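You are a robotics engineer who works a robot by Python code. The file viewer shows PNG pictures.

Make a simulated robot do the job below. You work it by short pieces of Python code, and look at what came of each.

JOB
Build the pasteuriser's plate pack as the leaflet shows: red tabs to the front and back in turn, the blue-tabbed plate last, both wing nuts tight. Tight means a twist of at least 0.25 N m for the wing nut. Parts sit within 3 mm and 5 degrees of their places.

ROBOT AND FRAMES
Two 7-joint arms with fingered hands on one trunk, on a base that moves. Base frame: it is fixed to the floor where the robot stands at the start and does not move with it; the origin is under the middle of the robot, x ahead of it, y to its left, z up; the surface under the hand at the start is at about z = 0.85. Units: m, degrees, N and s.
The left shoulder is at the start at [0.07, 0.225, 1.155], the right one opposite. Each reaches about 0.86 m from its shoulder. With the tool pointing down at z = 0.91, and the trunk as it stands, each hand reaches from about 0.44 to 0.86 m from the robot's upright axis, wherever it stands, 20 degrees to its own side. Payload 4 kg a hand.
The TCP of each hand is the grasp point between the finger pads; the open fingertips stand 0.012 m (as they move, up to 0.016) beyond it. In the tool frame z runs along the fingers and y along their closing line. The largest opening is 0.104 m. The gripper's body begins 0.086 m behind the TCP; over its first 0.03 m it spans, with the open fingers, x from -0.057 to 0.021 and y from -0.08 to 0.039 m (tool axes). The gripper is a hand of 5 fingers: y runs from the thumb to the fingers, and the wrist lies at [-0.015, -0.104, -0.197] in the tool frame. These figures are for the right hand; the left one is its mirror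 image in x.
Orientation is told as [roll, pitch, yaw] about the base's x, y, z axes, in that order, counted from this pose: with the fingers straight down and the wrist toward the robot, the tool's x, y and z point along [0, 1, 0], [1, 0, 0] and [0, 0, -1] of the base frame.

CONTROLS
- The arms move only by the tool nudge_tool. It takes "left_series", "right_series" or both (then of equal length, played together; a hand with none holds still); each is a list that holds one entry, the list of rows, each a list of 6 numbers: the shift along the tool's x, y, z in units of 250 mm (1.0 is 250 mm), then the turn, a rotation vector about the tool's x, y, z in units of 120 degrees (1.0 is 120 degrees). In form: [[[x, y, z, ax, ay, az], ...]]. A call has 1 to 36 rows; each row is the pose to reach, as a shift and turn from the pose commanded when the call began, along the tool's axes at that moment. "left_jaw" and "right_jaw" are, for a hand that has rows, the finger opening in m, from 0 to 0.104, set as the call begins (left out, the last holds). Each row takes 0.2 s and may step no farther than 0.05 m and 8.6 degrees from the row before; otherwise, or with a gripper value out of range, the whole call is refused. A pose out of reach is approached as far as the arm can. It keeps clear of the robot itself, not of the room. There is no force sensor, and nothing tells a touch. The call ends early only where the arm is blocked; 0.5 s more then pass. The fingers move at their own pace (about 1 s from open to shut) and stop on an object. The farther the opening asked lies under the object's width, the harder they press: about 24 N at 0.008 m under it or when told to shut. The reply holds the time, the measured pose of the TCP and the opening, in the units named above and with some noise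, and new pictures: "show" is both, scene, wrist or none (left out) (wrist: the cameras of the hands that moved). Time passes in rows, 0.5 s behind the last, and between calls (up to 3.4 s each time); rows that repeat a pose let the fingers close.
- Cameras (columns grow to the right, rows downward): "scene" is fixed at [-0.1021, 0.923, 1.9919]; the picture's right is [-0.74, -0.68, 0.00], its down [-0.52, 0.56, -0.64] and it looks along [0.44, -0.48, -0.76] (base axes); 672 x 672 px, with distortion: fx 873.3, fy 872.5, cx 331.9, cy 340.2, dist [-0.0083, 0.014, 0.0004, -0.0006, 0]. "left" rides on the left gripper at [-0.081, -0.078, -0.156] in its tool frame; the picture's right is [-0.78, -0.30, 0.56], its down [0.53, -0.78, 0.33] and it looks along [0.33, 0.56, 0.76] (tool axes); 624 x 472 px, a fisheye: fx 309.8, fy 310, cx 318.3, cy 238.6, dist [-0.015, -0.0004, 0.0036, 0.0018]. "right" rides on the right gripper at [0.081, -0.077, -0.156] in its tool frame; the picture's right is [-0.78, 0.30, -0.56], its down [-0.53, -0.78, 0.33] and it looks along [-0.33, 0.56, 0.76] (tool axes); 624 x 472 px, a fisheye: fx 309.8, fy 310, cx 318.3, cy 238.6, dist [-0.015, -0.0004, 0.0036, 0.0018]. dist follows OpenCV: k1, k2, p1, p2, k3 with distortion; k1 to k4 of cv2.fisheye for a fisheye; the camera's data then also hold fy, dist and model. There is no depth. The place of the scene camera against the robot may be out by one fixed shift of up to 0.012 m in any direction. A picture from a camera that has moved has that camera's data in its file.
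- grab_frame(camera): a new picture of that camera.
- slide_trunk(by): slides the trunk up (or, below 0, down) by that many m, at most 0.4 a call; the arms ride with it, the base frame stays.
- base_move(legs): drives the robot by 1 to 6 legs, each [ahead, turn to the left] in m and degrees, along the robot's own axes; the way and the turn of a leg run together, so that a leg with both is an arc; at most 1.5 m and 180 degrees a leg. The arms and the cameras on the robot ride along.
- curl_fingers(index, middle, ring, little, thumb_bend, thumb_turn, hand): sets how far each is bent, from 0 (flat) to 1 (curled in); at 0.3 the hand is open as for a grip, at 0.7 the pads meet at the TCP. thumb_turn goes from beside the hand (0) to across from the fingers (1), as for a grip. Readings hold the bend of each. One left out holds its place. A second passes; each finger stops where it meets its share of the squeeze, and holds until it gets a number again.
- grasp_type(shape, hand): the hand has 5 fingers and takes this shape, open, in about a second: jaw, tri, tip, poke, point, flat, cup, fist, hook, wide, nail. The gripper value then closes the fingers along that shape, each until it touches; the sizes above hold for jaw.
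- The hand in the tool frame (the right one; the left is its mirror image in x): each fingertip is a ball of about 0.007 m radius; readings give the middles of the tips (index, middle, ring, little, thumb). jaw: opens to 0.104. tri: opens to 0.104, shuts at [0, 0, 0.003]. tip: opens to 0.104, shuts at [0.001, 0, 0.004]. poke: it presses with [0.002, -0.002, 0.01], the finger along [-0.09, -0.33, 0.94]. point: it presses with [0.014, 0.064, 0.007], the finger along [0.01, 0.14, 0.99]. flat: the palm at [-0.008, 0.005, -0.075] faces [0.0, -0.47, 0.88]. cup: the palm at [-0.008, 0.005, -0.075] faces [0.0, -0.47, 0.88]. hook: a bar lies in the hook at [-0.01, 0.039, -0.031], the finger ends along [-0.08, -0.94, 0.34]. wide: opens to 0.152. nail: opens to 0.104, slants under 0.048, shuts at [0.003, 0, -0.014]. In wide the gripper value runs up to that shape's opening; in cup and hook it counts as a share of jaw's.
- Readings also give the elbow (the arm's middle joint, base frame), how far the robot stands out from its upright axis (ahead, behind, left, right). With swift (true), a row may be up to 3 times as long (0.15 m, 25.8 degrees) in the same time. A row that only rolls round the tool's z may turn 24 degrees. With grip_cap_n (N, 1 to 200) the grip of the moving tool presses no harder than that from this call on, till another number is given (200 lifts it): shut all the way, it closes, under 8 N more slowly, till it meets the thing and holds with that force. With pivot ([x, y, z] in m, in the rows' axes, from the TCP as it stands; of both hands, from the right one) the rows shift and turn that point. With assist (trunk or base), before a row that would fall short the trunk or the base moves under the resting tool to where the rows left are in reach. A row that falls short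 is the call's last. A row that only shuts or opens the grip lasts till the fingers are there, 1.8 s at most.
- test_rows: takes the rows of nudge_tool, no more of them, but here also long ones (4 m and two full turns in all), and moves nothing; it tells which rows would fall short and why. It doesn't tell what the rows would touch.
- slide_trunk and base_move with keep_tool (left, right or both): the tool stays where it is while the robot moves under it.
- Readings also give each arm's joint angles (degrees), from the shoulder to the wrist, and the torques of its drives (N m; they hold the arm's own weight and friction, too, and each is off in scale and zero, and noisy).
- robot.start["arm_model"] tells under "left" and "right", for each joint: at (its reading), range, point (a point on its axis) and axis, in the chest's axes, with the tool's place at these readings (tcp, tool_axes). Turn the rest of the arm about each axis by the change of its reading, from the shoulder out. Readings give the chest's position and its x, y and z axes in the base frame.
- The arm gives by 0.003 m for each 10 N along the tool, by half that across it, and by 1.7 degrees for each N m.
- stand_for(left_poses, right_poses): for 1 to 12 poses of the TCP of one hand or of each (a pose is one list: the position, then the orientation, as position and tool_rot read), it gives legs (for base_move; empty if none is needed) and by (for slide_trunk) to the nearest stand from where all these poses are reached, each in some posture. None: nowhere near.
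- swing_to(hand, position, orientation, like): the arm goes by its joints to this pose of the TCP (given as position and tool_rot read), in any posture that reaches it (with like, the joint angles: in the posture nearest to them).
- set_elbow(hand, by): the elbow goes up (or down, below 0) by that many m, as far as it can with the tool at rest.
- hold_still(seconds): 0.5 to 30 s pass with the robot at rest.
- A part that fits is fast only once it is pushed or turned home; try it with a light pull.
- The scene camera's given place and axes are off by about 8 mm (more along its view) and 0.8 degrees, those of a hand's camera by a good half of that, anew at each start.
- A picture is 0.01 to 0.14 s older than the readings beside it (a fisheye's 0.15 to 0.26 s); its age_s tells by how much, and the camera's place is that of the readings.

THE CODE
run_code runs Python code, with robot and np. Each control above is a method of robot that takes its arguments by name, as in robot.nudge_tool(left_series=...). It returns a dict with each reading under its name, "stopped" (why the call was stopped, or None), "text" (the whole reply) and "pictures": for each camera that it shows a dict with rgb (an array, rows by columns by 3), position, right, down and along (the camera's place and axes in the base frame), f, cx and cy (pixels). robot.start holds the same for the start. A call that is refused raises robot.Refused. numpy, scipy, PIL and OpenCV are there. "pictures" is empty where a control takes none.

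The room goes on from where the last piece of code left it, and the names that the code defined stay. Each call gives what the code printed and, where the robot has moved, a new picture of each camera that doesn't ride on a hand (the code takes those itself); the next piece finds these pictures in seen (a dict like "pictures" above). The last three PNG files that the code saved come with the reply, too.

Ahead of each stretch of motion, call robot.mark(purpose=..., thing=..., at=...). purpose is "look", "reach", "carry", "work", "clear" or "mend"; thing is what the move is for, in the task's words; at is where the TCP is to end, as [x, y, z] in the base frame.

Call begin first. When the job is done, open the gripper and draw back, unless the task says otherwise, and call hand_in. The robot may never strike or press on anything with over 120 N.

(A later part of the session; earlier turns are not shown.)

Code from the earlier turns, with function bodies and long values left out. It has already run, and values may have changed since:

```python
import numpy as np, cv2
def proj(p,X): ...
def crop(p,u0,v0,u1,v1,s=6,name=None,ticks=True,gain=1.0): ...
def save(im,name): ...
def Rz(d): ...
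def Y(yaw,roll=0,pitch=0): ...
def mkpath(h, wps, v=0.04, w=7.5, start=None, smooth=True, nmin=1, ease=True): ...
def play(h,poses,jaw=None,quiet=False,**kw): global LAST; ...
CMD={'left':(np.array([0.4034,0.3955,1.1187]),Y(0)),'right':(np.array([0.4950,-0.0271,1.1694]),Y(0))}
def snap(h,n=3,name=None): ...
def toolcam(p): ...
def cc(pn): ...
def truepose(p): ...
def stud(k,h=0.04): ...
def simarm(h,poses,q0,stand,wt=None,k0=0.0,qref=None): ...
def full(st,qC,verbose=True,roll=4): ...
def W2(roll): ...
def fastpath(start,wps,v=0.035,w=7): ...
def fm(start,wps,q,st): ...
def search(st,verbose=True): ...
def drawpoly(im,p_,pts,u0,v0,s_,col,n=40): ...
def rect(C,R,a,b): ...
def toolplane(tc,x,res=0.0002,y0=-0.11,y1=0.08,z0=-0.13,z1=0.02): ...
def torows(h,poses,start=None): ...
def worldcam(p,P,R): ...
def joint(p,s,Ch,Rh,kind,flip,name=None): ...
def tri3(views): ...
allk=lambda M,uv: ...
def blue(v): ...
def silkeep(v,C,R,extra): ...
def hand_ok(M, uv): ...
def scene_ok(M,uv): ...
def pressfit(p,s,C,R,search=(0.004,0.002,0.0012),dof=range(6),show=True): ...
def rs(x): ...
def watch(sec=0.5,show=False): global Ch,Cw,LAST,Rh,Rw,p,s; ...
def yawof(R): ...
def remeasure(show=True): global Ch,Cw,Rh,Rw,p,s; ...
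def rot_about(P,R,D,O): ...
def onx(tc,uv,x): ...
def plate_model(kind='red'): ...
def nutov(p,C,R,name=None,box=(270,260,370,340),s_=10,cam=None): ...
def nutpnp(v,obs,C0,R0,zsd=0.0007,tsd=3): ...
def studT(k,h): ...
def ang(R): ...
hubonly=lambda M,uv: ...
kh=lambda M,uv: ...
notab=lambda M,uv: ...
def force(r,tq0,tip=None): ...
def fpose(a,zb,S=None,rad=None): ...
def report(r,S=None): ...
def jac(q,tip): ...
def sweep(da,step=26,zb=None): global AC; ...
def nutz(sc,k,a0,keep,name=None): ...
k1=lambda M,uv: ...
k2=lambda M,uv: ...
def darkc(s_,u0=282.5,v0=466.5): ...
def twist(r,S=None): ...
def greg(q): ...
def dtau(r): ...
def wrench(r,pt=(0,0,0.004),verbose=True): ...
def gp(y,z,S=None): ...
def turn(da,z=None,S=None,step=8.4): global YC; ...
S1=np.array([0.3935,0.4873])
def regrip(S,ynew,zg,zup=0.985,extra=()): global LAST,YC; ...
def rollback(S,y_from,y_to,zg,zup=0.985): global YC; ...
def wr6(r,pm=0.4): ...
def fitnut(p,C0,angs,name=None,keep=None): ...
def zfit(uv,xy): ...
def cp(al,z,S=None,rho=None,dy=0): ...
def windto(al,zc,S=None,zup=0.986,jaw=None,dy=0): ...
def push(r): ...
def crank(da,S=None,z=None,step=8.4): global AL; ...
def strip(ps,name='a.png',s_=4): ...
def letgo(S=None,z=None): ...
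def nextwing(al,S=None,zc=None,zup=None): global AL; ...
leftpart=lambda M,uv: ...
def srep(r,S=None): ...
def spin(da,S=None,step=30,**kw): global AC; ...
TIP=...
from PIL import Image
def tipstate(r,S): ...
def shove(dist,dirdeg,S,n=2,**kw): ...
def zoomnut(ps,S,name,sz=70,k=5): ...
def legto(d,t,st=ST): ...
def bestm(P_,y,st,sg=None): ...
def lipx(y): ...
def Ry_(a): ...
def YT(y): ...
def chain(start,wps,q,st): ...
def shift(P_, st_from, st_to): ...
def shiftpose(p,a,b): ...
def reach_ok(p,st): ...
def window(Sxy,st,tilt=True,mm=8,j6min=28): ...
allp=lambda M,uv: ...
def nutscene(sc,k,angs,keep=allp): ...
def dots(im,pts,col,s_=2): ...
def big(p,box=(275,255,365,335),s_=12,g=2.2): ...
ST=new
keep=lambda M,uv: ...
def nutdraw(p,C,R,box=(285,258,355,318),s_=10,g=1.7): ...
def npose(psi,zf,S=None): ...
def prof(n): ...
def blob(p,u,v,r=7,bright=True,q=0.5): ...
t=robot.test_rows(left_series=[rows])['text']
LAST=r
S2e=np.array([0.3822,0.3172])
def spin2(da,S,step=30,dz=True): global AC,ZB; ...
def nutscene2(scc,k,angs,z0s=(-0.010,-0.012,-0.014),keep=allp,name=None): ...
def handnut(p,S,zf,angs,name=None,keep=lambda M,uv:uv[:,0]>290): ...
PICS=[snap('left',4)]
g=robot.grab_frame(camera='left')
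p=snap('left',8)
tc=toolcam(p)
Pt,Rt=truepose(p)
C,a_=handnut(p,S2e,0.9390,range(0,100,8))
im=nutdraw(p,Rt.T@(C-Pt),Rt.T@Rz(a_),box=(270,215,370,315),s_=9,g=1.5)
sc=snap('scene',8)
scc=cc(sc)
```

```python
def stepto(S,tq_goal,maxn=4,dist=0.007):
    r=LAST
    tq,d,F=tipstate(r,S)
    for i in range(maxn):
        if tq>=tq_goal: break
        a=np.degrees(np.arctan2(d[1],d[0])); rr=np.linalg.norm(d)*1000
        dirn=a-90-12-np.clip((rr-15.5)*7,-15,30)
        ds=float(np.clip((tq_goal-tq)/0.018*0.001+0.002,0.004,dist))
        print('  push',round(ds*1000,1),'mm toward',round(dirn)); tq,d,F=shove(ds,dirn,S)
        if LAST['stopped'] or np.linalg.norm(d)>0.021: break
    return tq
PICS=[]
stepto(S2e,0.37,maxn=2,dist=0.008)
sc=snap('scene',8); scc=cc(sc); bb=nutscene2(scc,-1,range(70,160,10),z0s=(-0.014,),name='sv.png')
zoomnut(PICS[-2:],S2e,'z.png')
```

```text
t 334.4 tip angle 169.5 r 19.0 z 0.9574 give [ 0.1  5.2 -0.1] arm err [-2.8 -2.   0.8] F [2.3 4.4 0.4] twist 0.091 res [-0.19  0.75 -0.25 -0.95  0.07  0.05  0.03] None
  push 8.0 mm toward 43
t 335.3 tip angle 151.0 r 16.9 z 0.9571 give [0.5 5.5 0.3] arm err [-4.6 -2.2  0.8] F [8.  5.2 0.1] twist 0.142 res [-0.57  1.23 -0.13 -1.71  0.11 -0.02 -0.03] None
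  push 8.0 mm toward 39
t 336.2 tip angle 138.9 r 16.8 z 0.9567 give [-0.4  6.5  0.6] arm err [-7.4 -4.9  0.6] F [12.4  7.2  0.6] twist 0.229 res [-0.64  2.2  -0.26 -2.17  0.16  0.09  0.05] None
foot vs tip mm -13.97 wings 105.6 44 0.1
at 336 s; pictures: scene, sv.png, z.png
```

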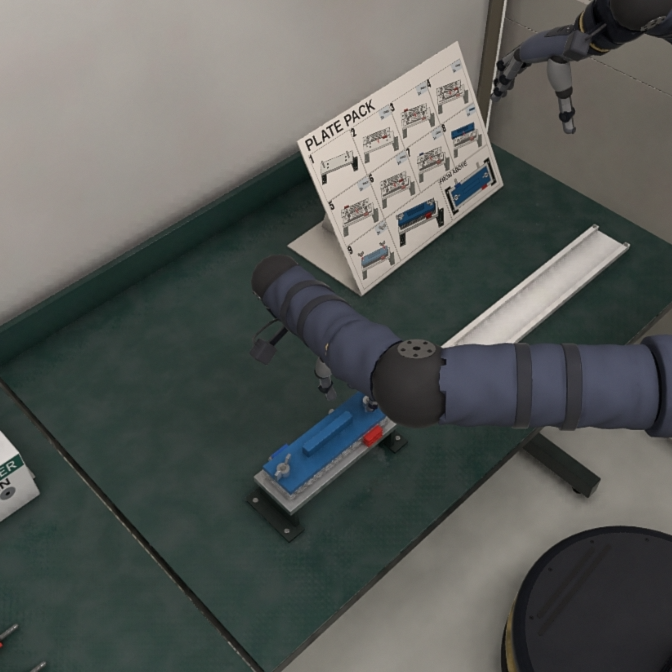

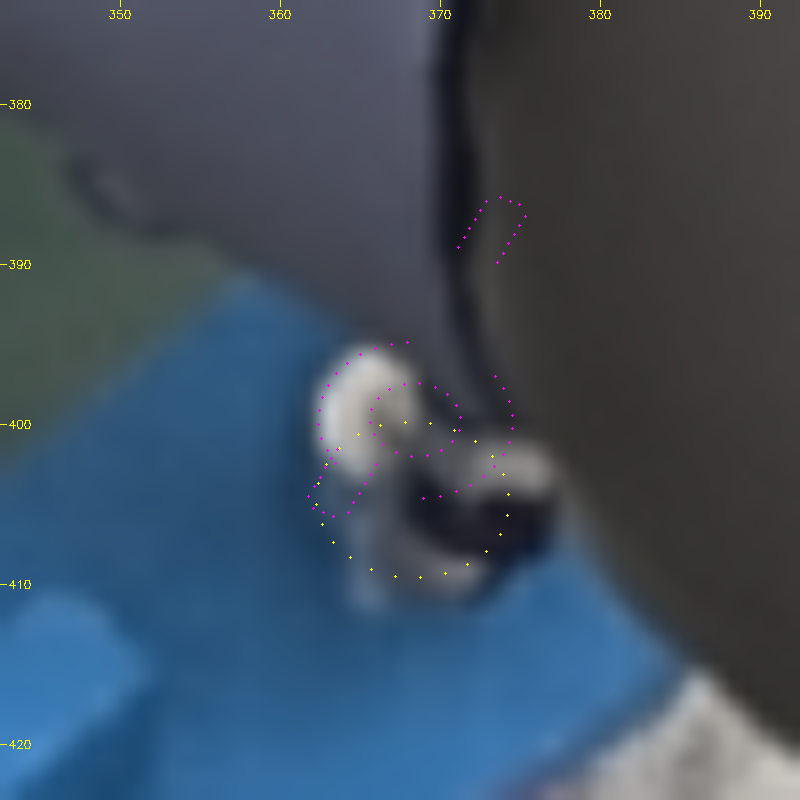

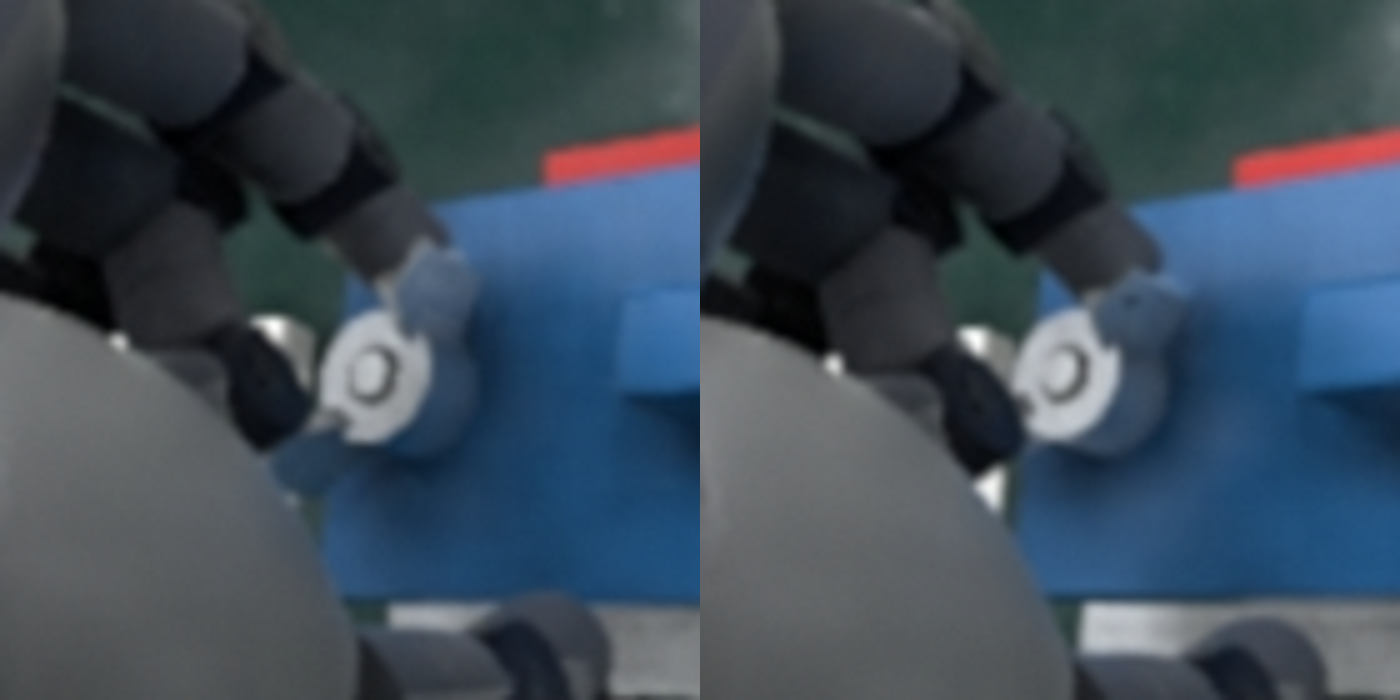

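```python
stepto(S2e,0.38,maxn=2,dist=0.0075)
sc=snap('scene',8); scc=cc(sc); bb=nutscene2(scc,-1,range(60,130,10),z0s=(-0.014,),name='sv.png'); nutscene2(scc,1,(100,110),z0s=(-0.014,))
zoomnut(PICS[-2:],S2e,'z.png'); print(LAST['left_joint torques'],dtau(LAST).round(2),LAST['left_tool_rot'])
```

```text
t 336.2 tip angle 138.9 r 16.8 z 0.9567 give [-0.4  6.5  0.6] arm err [-7.4 -4.9  0.6] F [12.4  7.2  0.6] twist 0.229 res [-0.64  2.2  -0.26 -2.17  0.16  0.09  0.05] None
  push 7.5 mm toward 28
t 337.2 tip angle 120.2 r 17.4 z 0.9558 give [1.6 6.2 0.6] arm err [-11.   -2.9  -0.5] F [20.   7.1  0.8] twist 0.362 res [-1.01  2.13 -0.06 -2.81  0.18 -0.02 -0.04] None
  push 4.0 mm toward 5
t 338.0 tip angle 117.1 r 16.0 z 0.9564 give [2.3 7.2 0.3] arm err [-12.8  -3.   -0.1] F [23.9  6.4  0.1] twist 0.387 res [-1.27  1.97  0.32 -2.89  0.16 -0.04 -0.05] None
foot vs tip mm -11.41 wings 100.2 33 0.16
foot vs tip mm -14.22 wings 105.1 77 0.08
[17.06, 2.68, 11.82, -8.36, -1.77, 3.44, -0.44] [ 6.2   2.16  3.82 -8.12 -2.17  4.18 -0.32] [-0.3, -0.7, -158.3]
at 338 s; pictures: scene, sv.png, z.png
```

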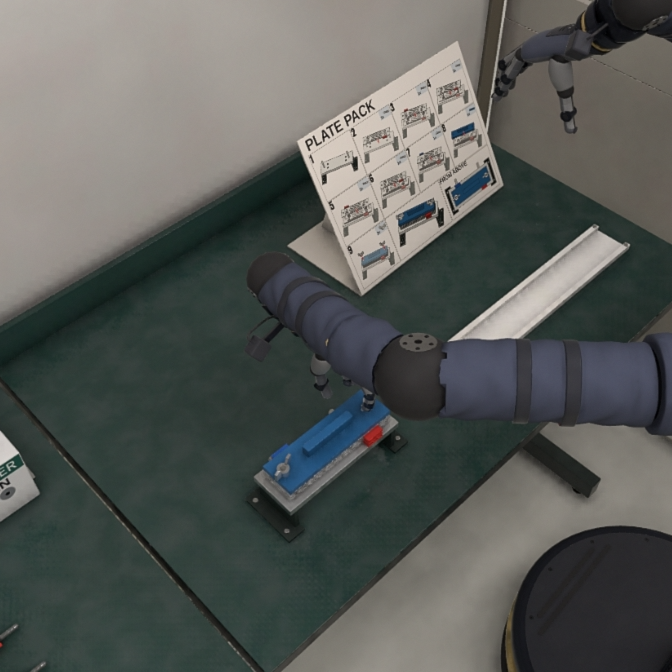

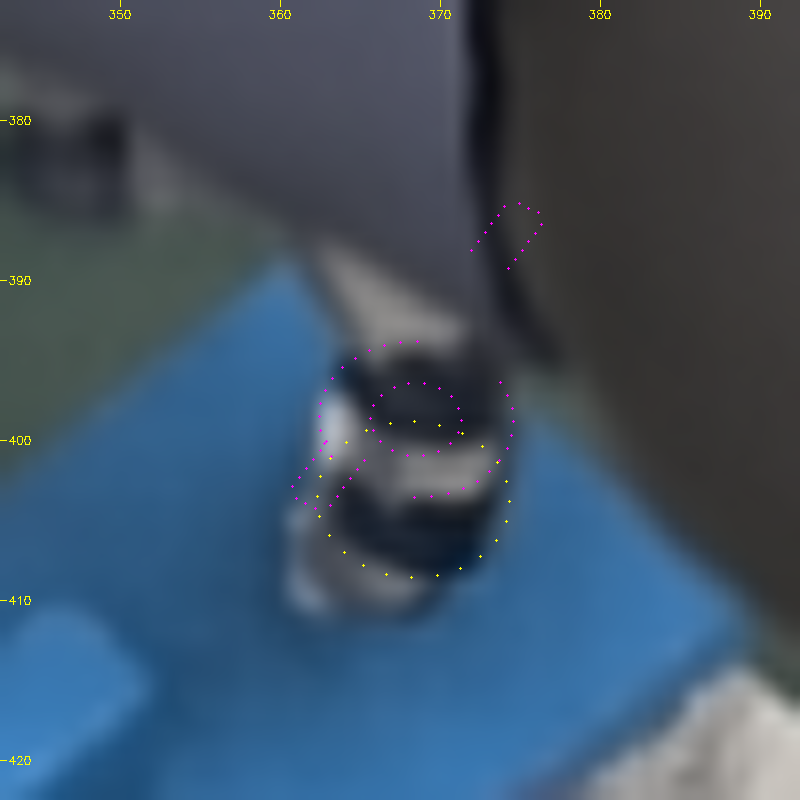

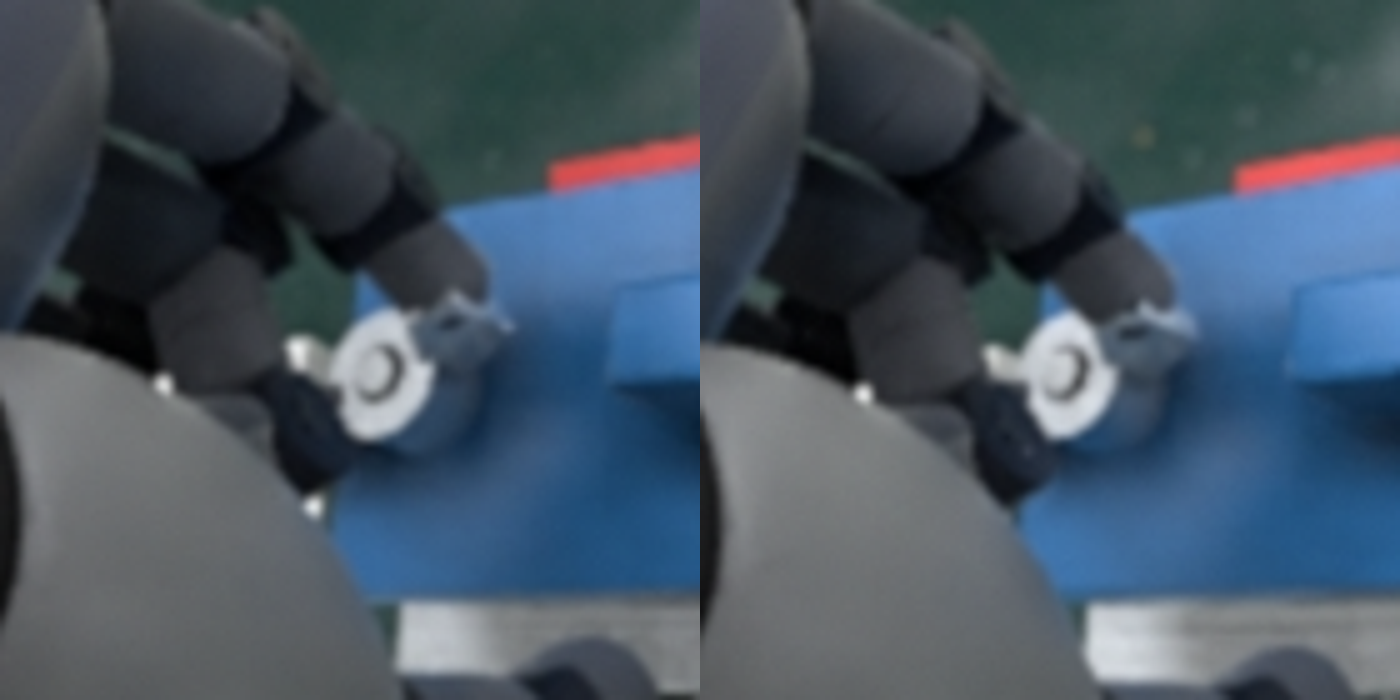

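```python
Pc,Rc=CMD['left']; Pb=Pc+np.array([-0.0205,-0.0083,0.0])
ps=[(Pc+(Pb-Pc)*0.55,Rc),(Pb,Rc),(Pb+[0,0,0.007],Rc),(Pb+[0,0,0.021],Rc)]
RS=Y(4); A0=-24.0; ZB=0.9565; RAD=0.016
Pe=fpose(A0,ZB,S1)[0]; Pa=ps[-1][0]; n=22
for f in prof(n):
    P_=Pa+(Pe-Pa)*f; P_[2]=0.9855+0.012*np.sin(np.pi*f)**0.6-0.003*f
    ps.append((P_,Y(-158+162*f)))
ps+=[(Pe+[0,0,z],RS) for z in (0.012,0.004,0.0)]
rows=torows('left',ps); print(len(rows),np.abs(np.diff(np.array(rows)[:,5]*120)).max())
ext=ps+[(Pe+[-0.025,-0.008,0],RS)]
print(robot.test_rows(left_series=[torows('left',ext)])['text'][:300])
o=simarm('left',ext,np.array(LAST['left_joint angles']),ST)
for a,p_ in list(zip(o,ext))[::3]: print(p_[0].round(3),a[0].round(0),np.round(a[1],2))
```

```text
29 7.826086956521763
every row is in reach
left fingertips at the last pose, as now bent (base frame): [[0.39, 0.476, 0.956], [0.351, 0.481, 1.007], [0.347, 0.496, 1.015], [0.345, 0.508, 1.021], [0.327, 0.47, 0.957]]
[0.407 0.345 0.96 ] [  88.   44. -108.   62.  121. -102. -142.] [0.22 0.44 1.25]
[0.398 0.341 0.981] [  91.   46. -107.   67.  122. -103. -139.] [0.21 0.45 1.26]
[0.396 0.358 0.992] [  91.   52. -106.   68.  127.  -98. -125.] [0.19 0.47 1.26]
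[0.394 0.378 0.995] [  92.   60. -106.   71.  131.  -88. -109.] [0.15 0.5  1.26]
[0.391 0.398 0.996] [  93.   69. -106.   78.  132.  -76.  -92.] [0.11 0.53 1.26]
[0.389 0.418 0.996] [  94.   77. -107.   86.  128.  -62.  -73.] [0.06 0.54 1.26]
[0.386 0.438 0.994] [  96.   84. -109.   94.  117.  -49.  -48.] [0.02 0.55 1.26]
[0.384 0.458 0.991] [  98.   89. -110.  102.   95.  -41.  -13.] [-0.01  0.55  1.26]
[0.382 0.476 0.985] [  97.   91. -111.  107.   70.  -42.   25.] [-0.02  0.56  1.25]
[0.381 0.479 0.964] [  95.   90. -113.  107.   65.  -40.   33.] [-0.01  0.56  1.25]
at 340 s; pictures: scene
```

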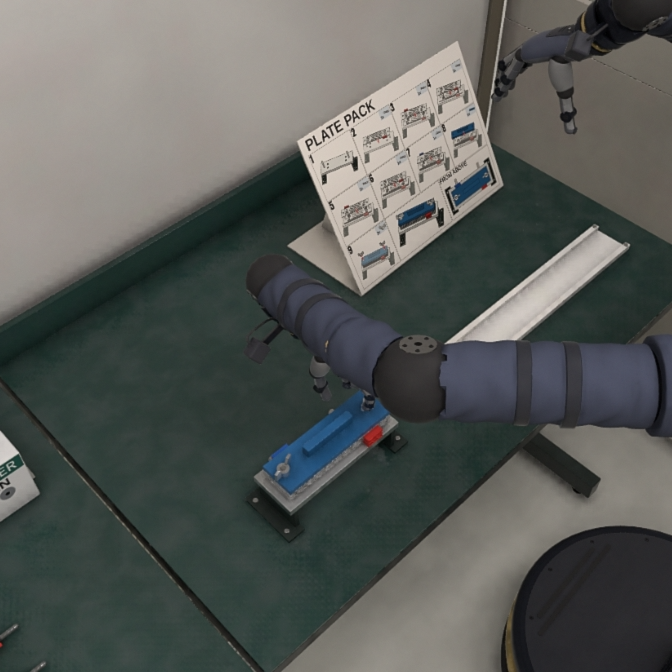

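```python
robot.mark(purpose='reach',thing='wing nut on the left stud',at=[float(a) for a in Pe.round(3)])
r=play('left',ps[:-3],quiet=True); print(r['time'],r['left_position'],CMD['left'][0].round(4),r['left_tool_rot'],r['left_joint angles'],r['left_elbow'],r['left_finger_gap'],r['left_fingertips'][0],r['left_fingertips'][4],r['stopped'])
tipstate(r,S1); D0=dtau(r)
sc=snap('scene',10); scc=cc(sc); nutscene2(scc,-1,range(80,120,10),z0s=(-0.014,),name='sv.png')
p=snap('left',6); handnut(p,S1,0.9383,(95,105,115),'ov.png')
```

```text
345.9 [0.3799, 0.4798, 0.9826] [0.3813 0.4789 0.9825] [-0.5, 0.1, 3.9] [93.8, 90.6, -109.0, 106.9, 67.3, -41.8, 30.8] [-0.0157, 0.5571, 1.2583] 0.0387 [-0.0002, 0.027, 0.004] [-0.0004, -0.028, 0.0025] None
t 345.9 tip angle -23.8 r 14.6 z 0.9786 give [-0.2  0.2  0.4] arm err [-1.4  0.9  0.1] F [-0.5  0.2  0.3] twist -0.001 res [ 0.73 -0.94 -0.23 -0.15  0.02 -0.02 -0.04] None
foot vs tip mm -13.44 wings 101.0 44 0.09
nut [0.3916 0.4868 0.9383] wings 105.7 77
at 346 s; pictures: scene, sv.png, ov.png
```

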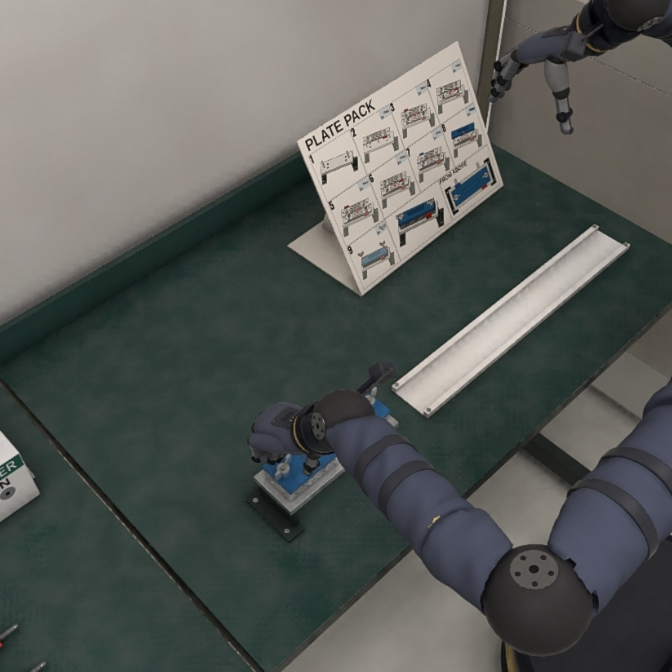

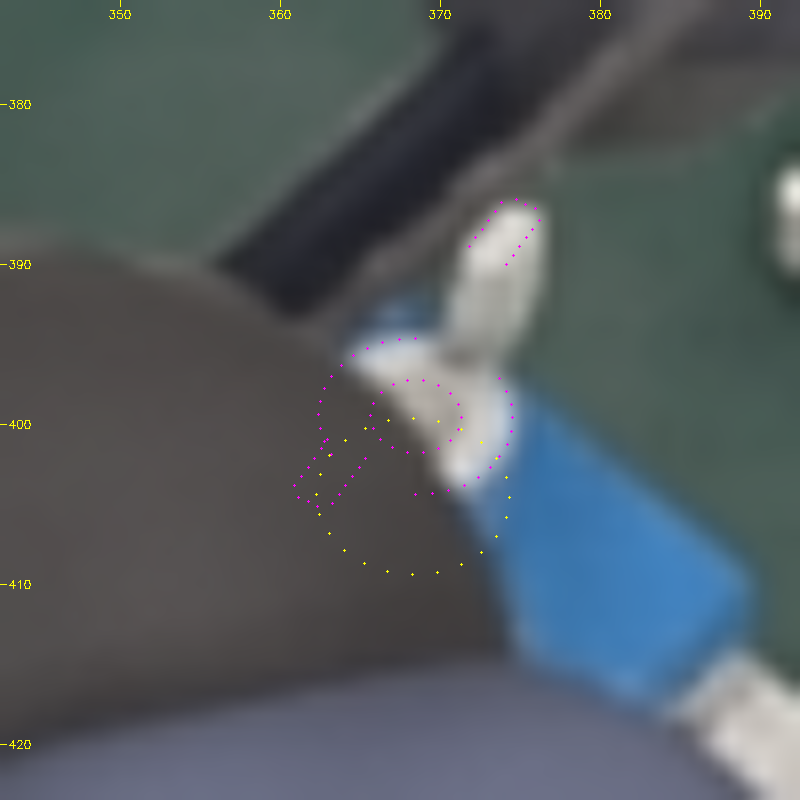

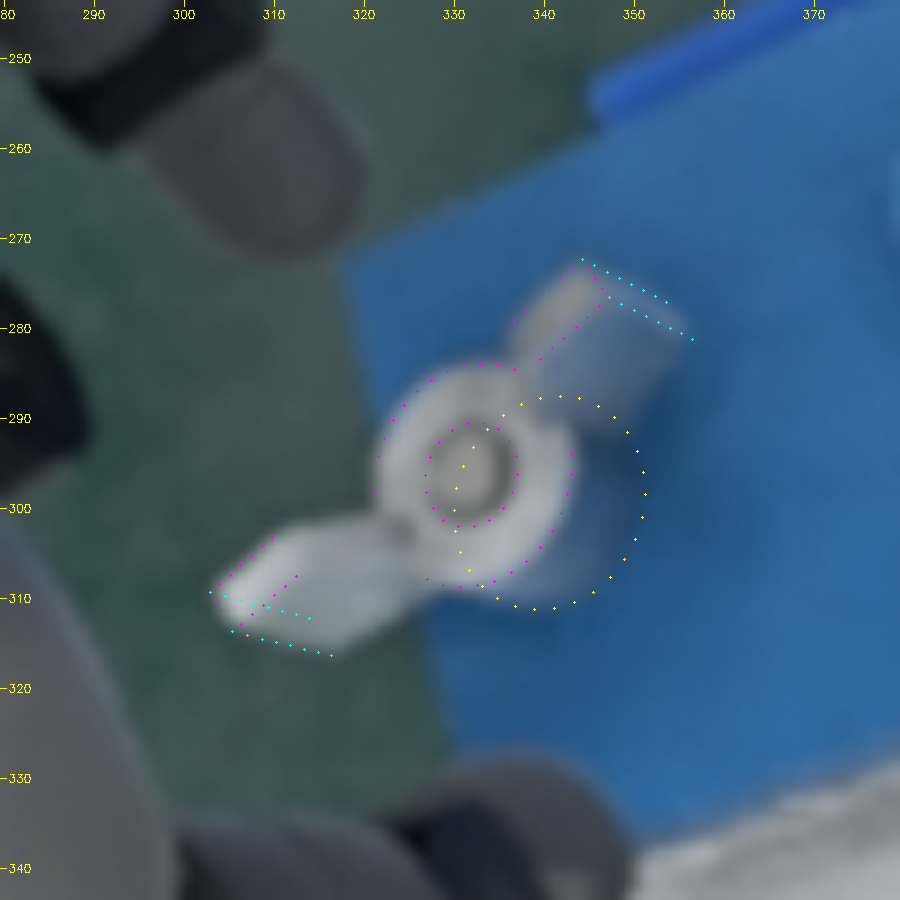

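```python
def bp(dx,dy,z): return (np.array([S1[0]+dx/1000+0.0007,S1[1]+dy/1000-0.0009,z])-RS@TIP,RS)
ps=[bp(15,-8,ZB+0.013),bp(15,-10,ZB+0.005),bp(14.5,-10.8,ZB),bp(11.3,-12.2,ZB)]
u=np.array([np.cos(np.radians(190)),np.sin(np.radians(190))])
ps+=[bp(11.3+u[0]*s_,-12.2+u[1]*s_,ZB) for s_ in (4.5,9,13)]
robot.mark(purpose='work',thing='wing nut on the left stud',at=[float(a) for a in ps[-1][0].round(3)])
r=play('left',ps,quiet=True); tq,d,F=tipstate(r,S1); PICS=[snap('left',6)]
handnut(PICS[0],S1,0.9383,(75,85,95,105),'ov.png')
sc=snap('scene',10); scc=cc(sc); nutscene2(scc,1,range(70,120,10),z0s=(-0.014,),name='sv.png')
```

```text
t 347.8 tip angle -52.0 r 15.5 z 0.9549 give [1.1 7.  0.8] arm err [ 3.4  1.7 -0.9] F [-8.  -0.2  2.4] twist 0.099 res [ 0.66  0.27 -0.87  0.98 -0.14 -0.02  0.03] None
nut [0.3927 0.4866 0.9383] wings 101.0 48
foot vs tip mm -14.42 wings 104.3 25 0.09
at 348 s; pictures: scene, ov.png, sv.png
```

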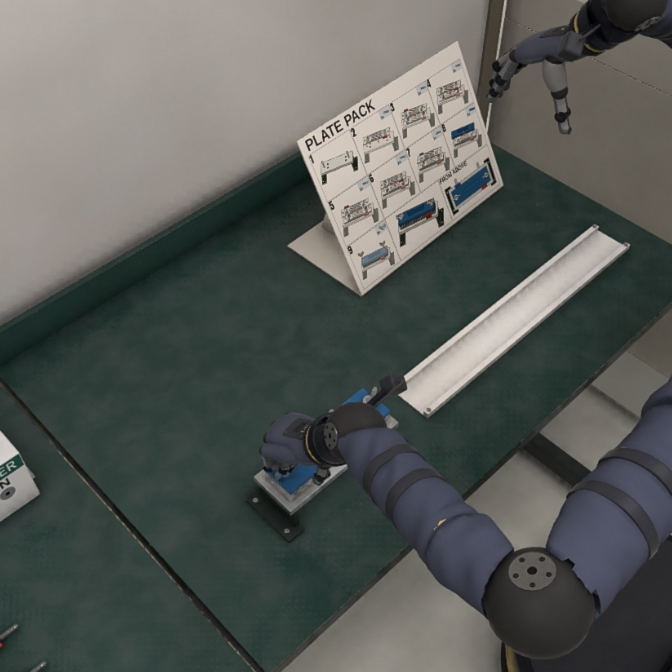

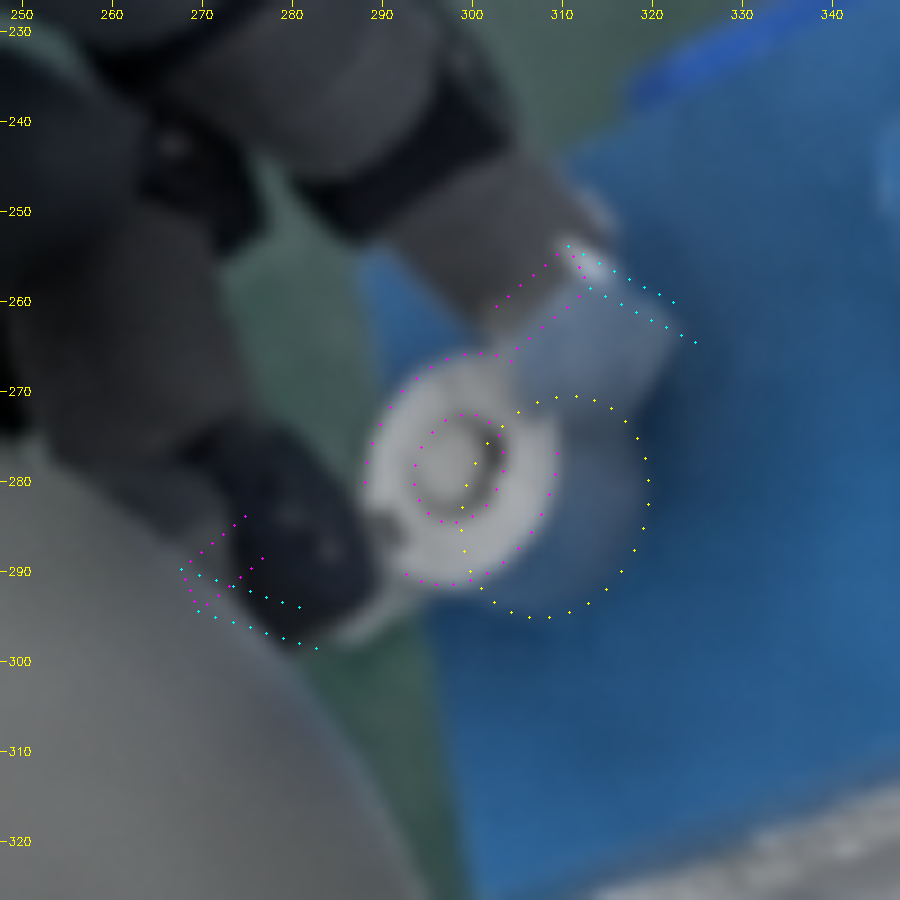

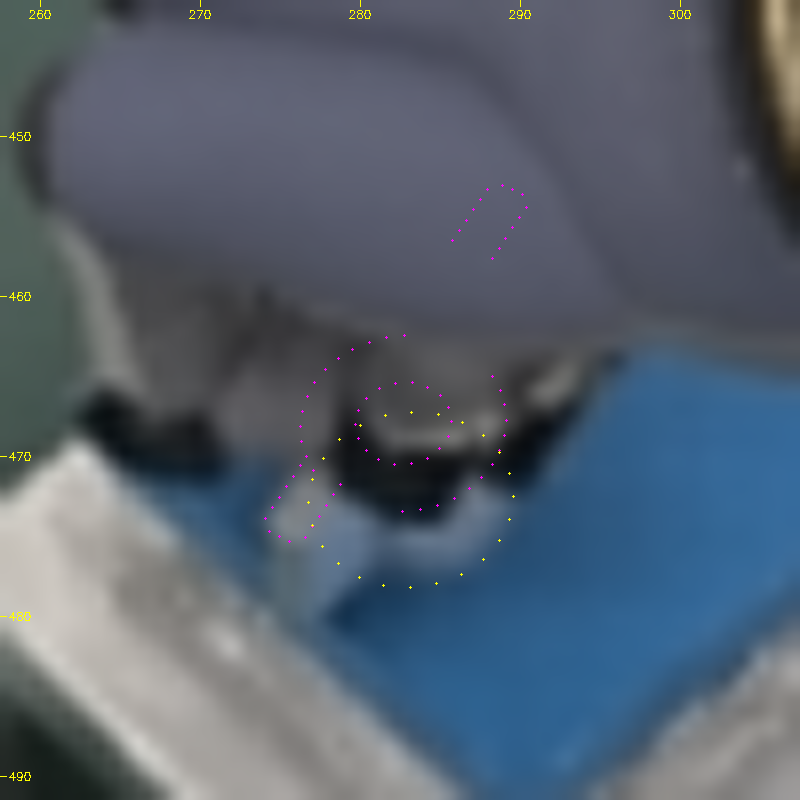

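```python
tq,d,F=shove(0.009,203,S1,n=2)
handnut(PICS[-1],S1,0.9383,(75,85,95,105))
sc=snap('scene',10); scc=cc(sc); nutscene2(scc,1,range(70,120,10),z0s=(-0.014,),name='sv.png')
zoomnut(PICS[-2:],S1,'z.png')
```

```text
t 349.2 tip angle -54.9 r 15.8 z 0.9557 give [1.3 9.4 0.3] arm err [ 8.9  4.  -0.7] F [-19.5  -3.9   3.7] twist 0.287 res [ 1.56  0.   -2.04  2.76 -0.39 -0.08  0.04] None
nut [0.3922 0.487  0.9383] wings 94.4 50
foot vs tip mm -14.06 wings 102.0 25 0.12
at 350 s; pictures: scene, sv.png, z.png
```

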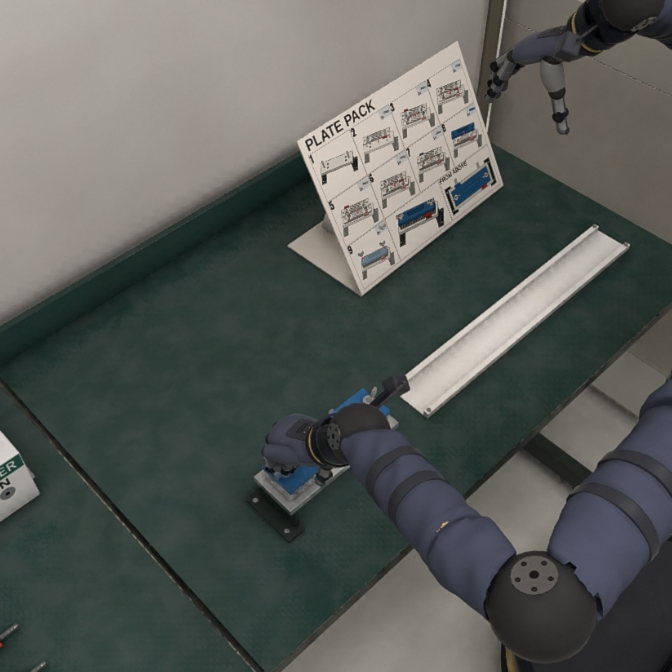

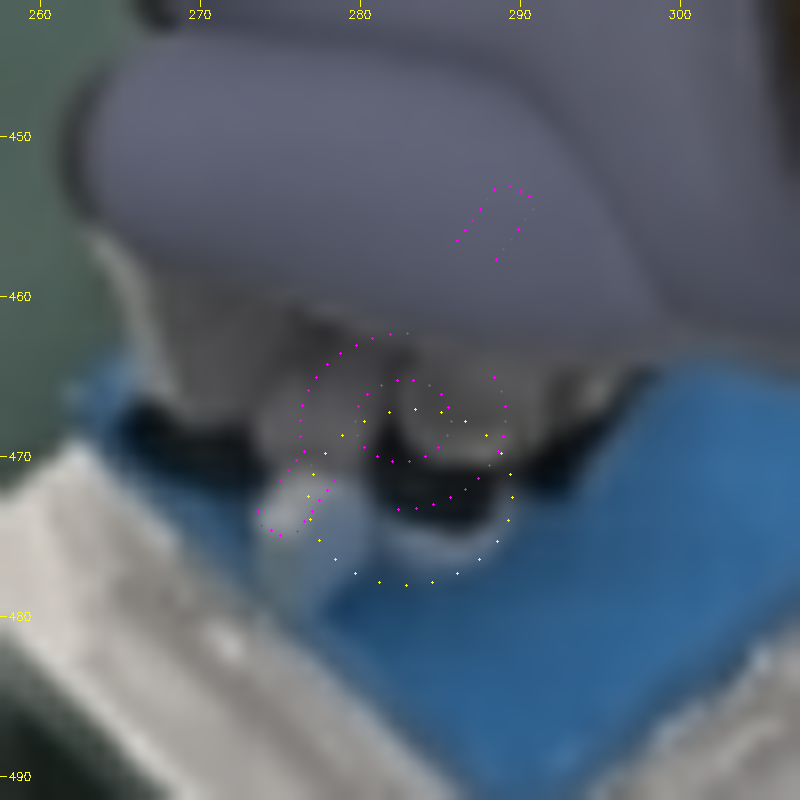

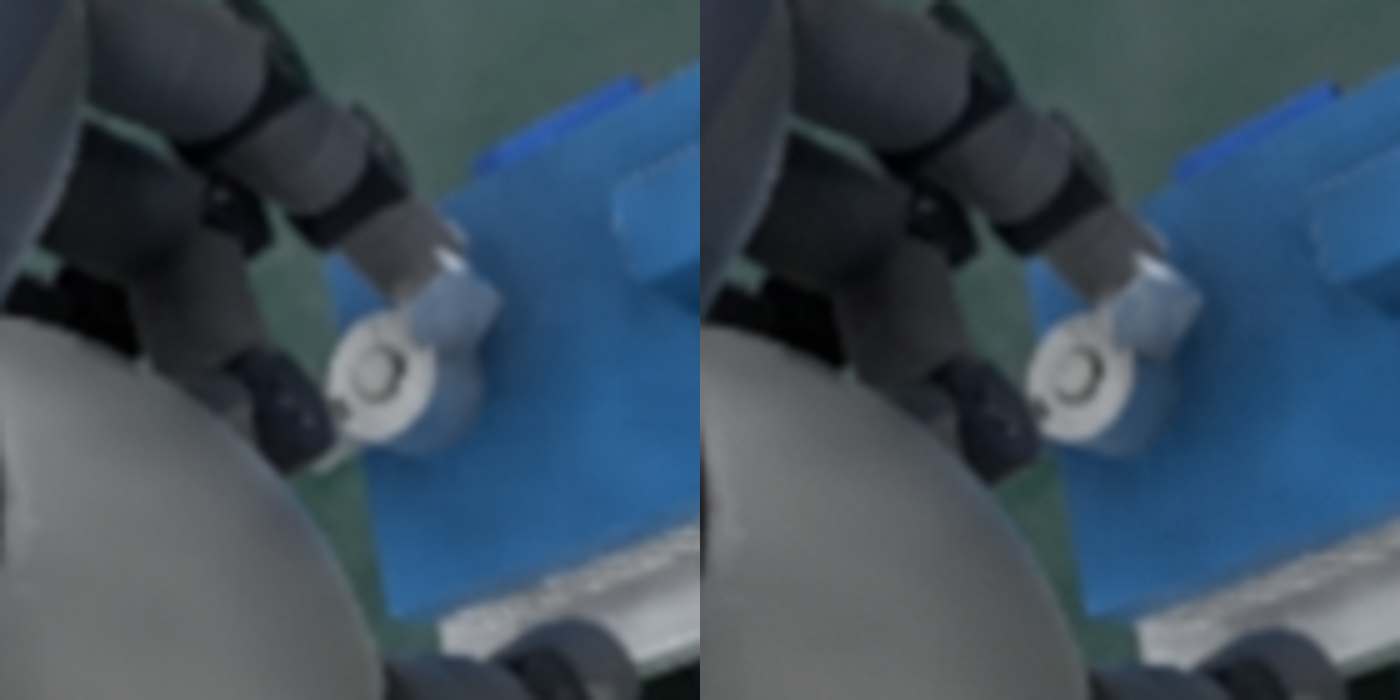

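```python
tq,d,F=shove(0.0045,203,S1,n=1)
sc=snap('scene',10); scc=cc(sc); nutscene2(scc,1,range(70,120,10),z0s=(-0.014,),name='sv.png')
zoomnut(PICS[-2:],S1,'z.png')
```

```text
t 352.4 tip angle -72.9 r 17.1 z 0.9577 give [0.5 6.2 0. ] arm err [12.   3.4  0.9] F [-25.7  -4.1   5. ] twist 0.440 res [ 1.77 -0.18 -2.36  3.48 -0.49 -0.11  0.03] None
foot vs tip mm -13.34 wings 64.9 19 0.11
at 353 s; pictures: scene, sv.png, z.png
```

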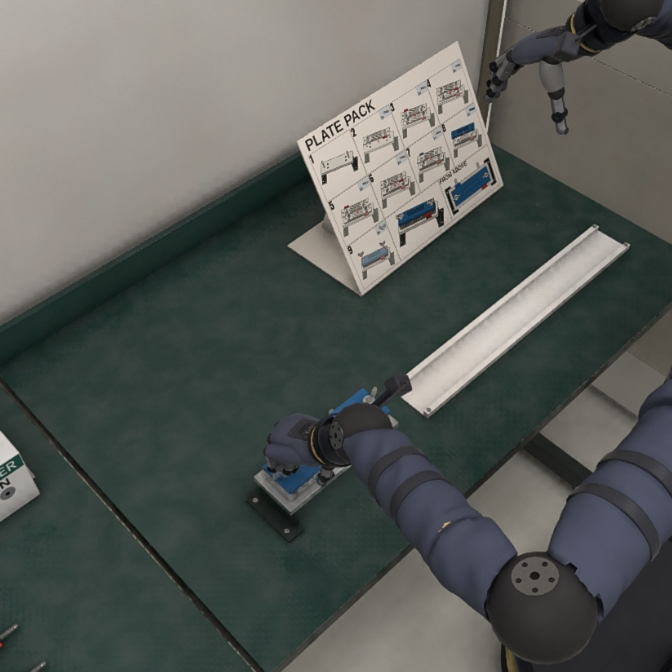

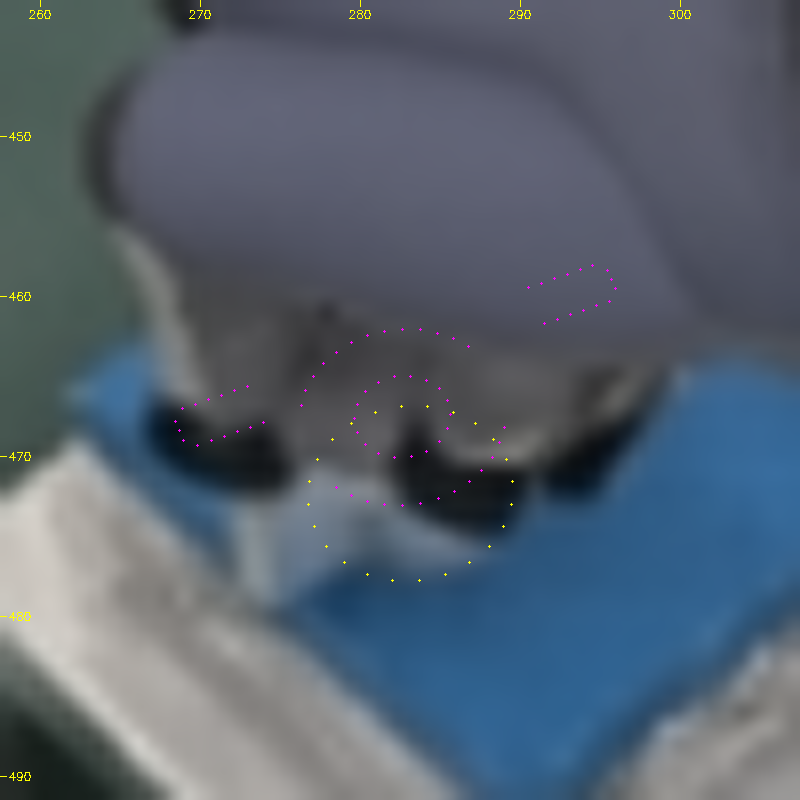

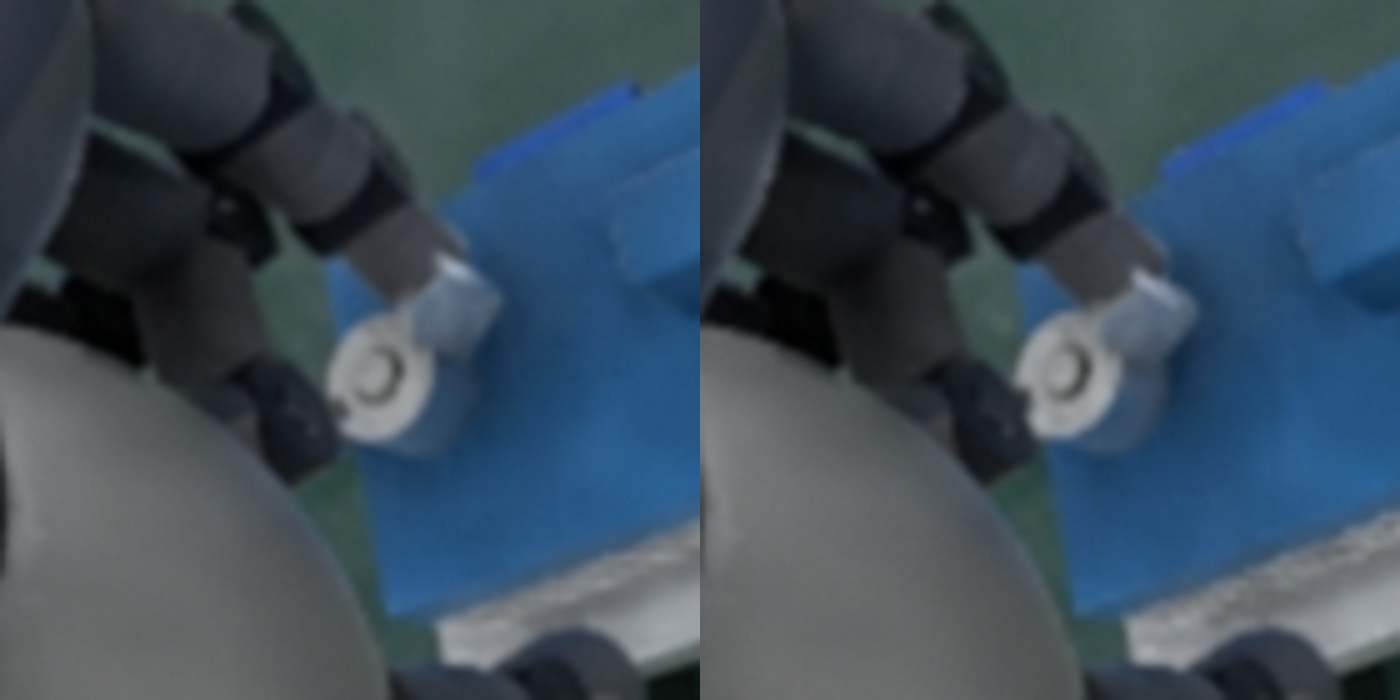

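```python
Pc,Rc=CMD['left']; Pb=Pc+np.array([0.020,0.0043,0.0])
ps=[(Pc+(Pb-Pc)*0.55,Rc),(Pb,Rc),(Pb+[0,0,0.008],Rc),(Pb+[0,0,0.026],Rc)]
ps+=mkpath('left',[(Pb+[-0.005,-0.02,0.07],Y(3)),(np.array([0.36,0.32,1.12]),Y(0))],0.04,7.5,start=ps[-1])
t=robot.test_rows(left_series=[torows('left',ps)])['text']; print(len(ps),t[:200])
if t.startswith('every'):
    robot.mark(purpose='clear',thing='plate pack',at=[0.36,0.32,1.12])
    r=play('left',ps,jaw=0.104,quiet=True); print(r['time'],r['left_position'],r['left_finger_gap'],r['left_elbow'],r['stopped'])
sc=snap('scene',12,'Send'); scc=cc(sc)
nutscene2(scc,1,range(80,120,10),z0s=(-0.014,)); nutscene2(scc,-1,range(80,120,10),z0s=(-0.014,))
u=proj(scc,stud(0,0.03)[None])[0].astype(int); save(crop(sc,u[0]-85,u[1]-70,u[0]+90,u[1]+95,7,gain=1.2),'pack.png')
s0=robot.start['pictures']['scene']['rgb']
save(np.hstack([np.array(s0),np.clip(sc['rgb'],0,255).astype('uint8')]),'cmp.png')
p=snap('left',6); save(np.array(Image.fromarray(np.clip(p['rgb']*1.3,0,255).astype('uint8')).resize((1248,944),Image.LANCZOS)),'hl.png')
```

```text
Traceback (most recent call last):
  File "code230", line 3, in <module>
    ps+=mkpath('left',[(Pb+[-0.005,-0.02,0.07],Y(3)),(np.array([0.36,0.32,1.12]),Y(0))],0.04,7.5,start=ps[-1])
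        ~~~~~~^^^^^^^^^^^^^^^^^^^^^^^^^^^^^^^^^^^^^^^^^^^^^^^^^^^^^^^^^^^^^^^^^^^^^^^^^^^^^^^^^^^^^^^^^^^^^^^^
TypeError: 'numpy.ndarray' object is not callable
at 353 s; pictures: none, as the robot has not moved
```

```python
from scipy.interpolate import CubicSpline
Pc,Rc=CMD['left']; Pb=Pc+np.array([0.020,0.0043,0.0])
ps=[(Pc+(Pb-Pc)*0.55,Rc),(Pb,Rc),(Pb+[0,0,0.008],Rc),(Pb+[0,0,0.026],Rc)]
A_=ps[-1][0]; B_=A_+[0,0,0.08]; E_=np.array([0.36,0.32,1.12])
for f in (0.16,0.33,0.49,0.63,0.75,0.86,0.95,1.0):
    ps.append(((1-f)**2*A_+2*f*(1-f)*B_+f*f*E_,Y(4*(1-f))))
print(np.linalg.norm(np.diff([a[0] for a in ps],axis=0),axis=1).round(3))
t=robot.test_rows(left_series=[torows('left',ps)])['text']; print(len(ps),t[:200])
if t.startswith('every'):
    robot.mark(purpose='clear',thing='plate pack',at=[0.36,0.32,1.12])
    r=play('left',ps,jaw=0.104,quiet=True); print(r['time'],r['left_position'],r['left_finger_gap'],r['left_elbow'],r['stopped'])
sc=snap('scene',12,'Send'); scc=cc(sc)
u=proj(scc,stud(0,0.03)[None])[0].astype(int); save(crop(sc,u[0]-85,u[1]-70,u[0]+90,u[1]+95,7,gain=1.2),'pack.png')
s0=robot.start['pictures']['scene']['rgb']
save(np.hstack([np.array(s0),np.clip(sc['rgb'],0,255).astype('uint8')]),'cmp.png')
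p=snap('left',6); save(np.array(Image.fromarray(np.clip(p['rgb']*1.3,0,255).astype('uint8')).resize((1248,944),Image.LANCZOS)),'hl.png')
nutscene2(scc,1,range(80,120,10),z0s=(-0.014,)); nutscene2(scc,-1,range(80,120,10),z0s=(-0.014,))
```

```text
[0.009 0.008 0.018 0.025 0.028 0.03  0.03  0.029 0.03  0.026 0.016]
12 every row is in reach
left fingertips at the last pose, as now bent (base frame): [[0.393, 0.322, 1.116], [0.355, 0.33, 1.167], [0.352, 0.346, 1.175], [0.351, 0.358, 1.181], [0.331, 0.321, 1.117]]
357.5 [0.3598, 0.3223, 1.1208] 0.1037 [0.031, 0.5498, 1.2854] None
foot vs tip mm -13.98 wings 95.2 75 0.08
foot vs tip mm -13.71 wings 101.8 75 0.12
at 358 s; pictures: scene, pack.png, cmp.png, hl.png
```

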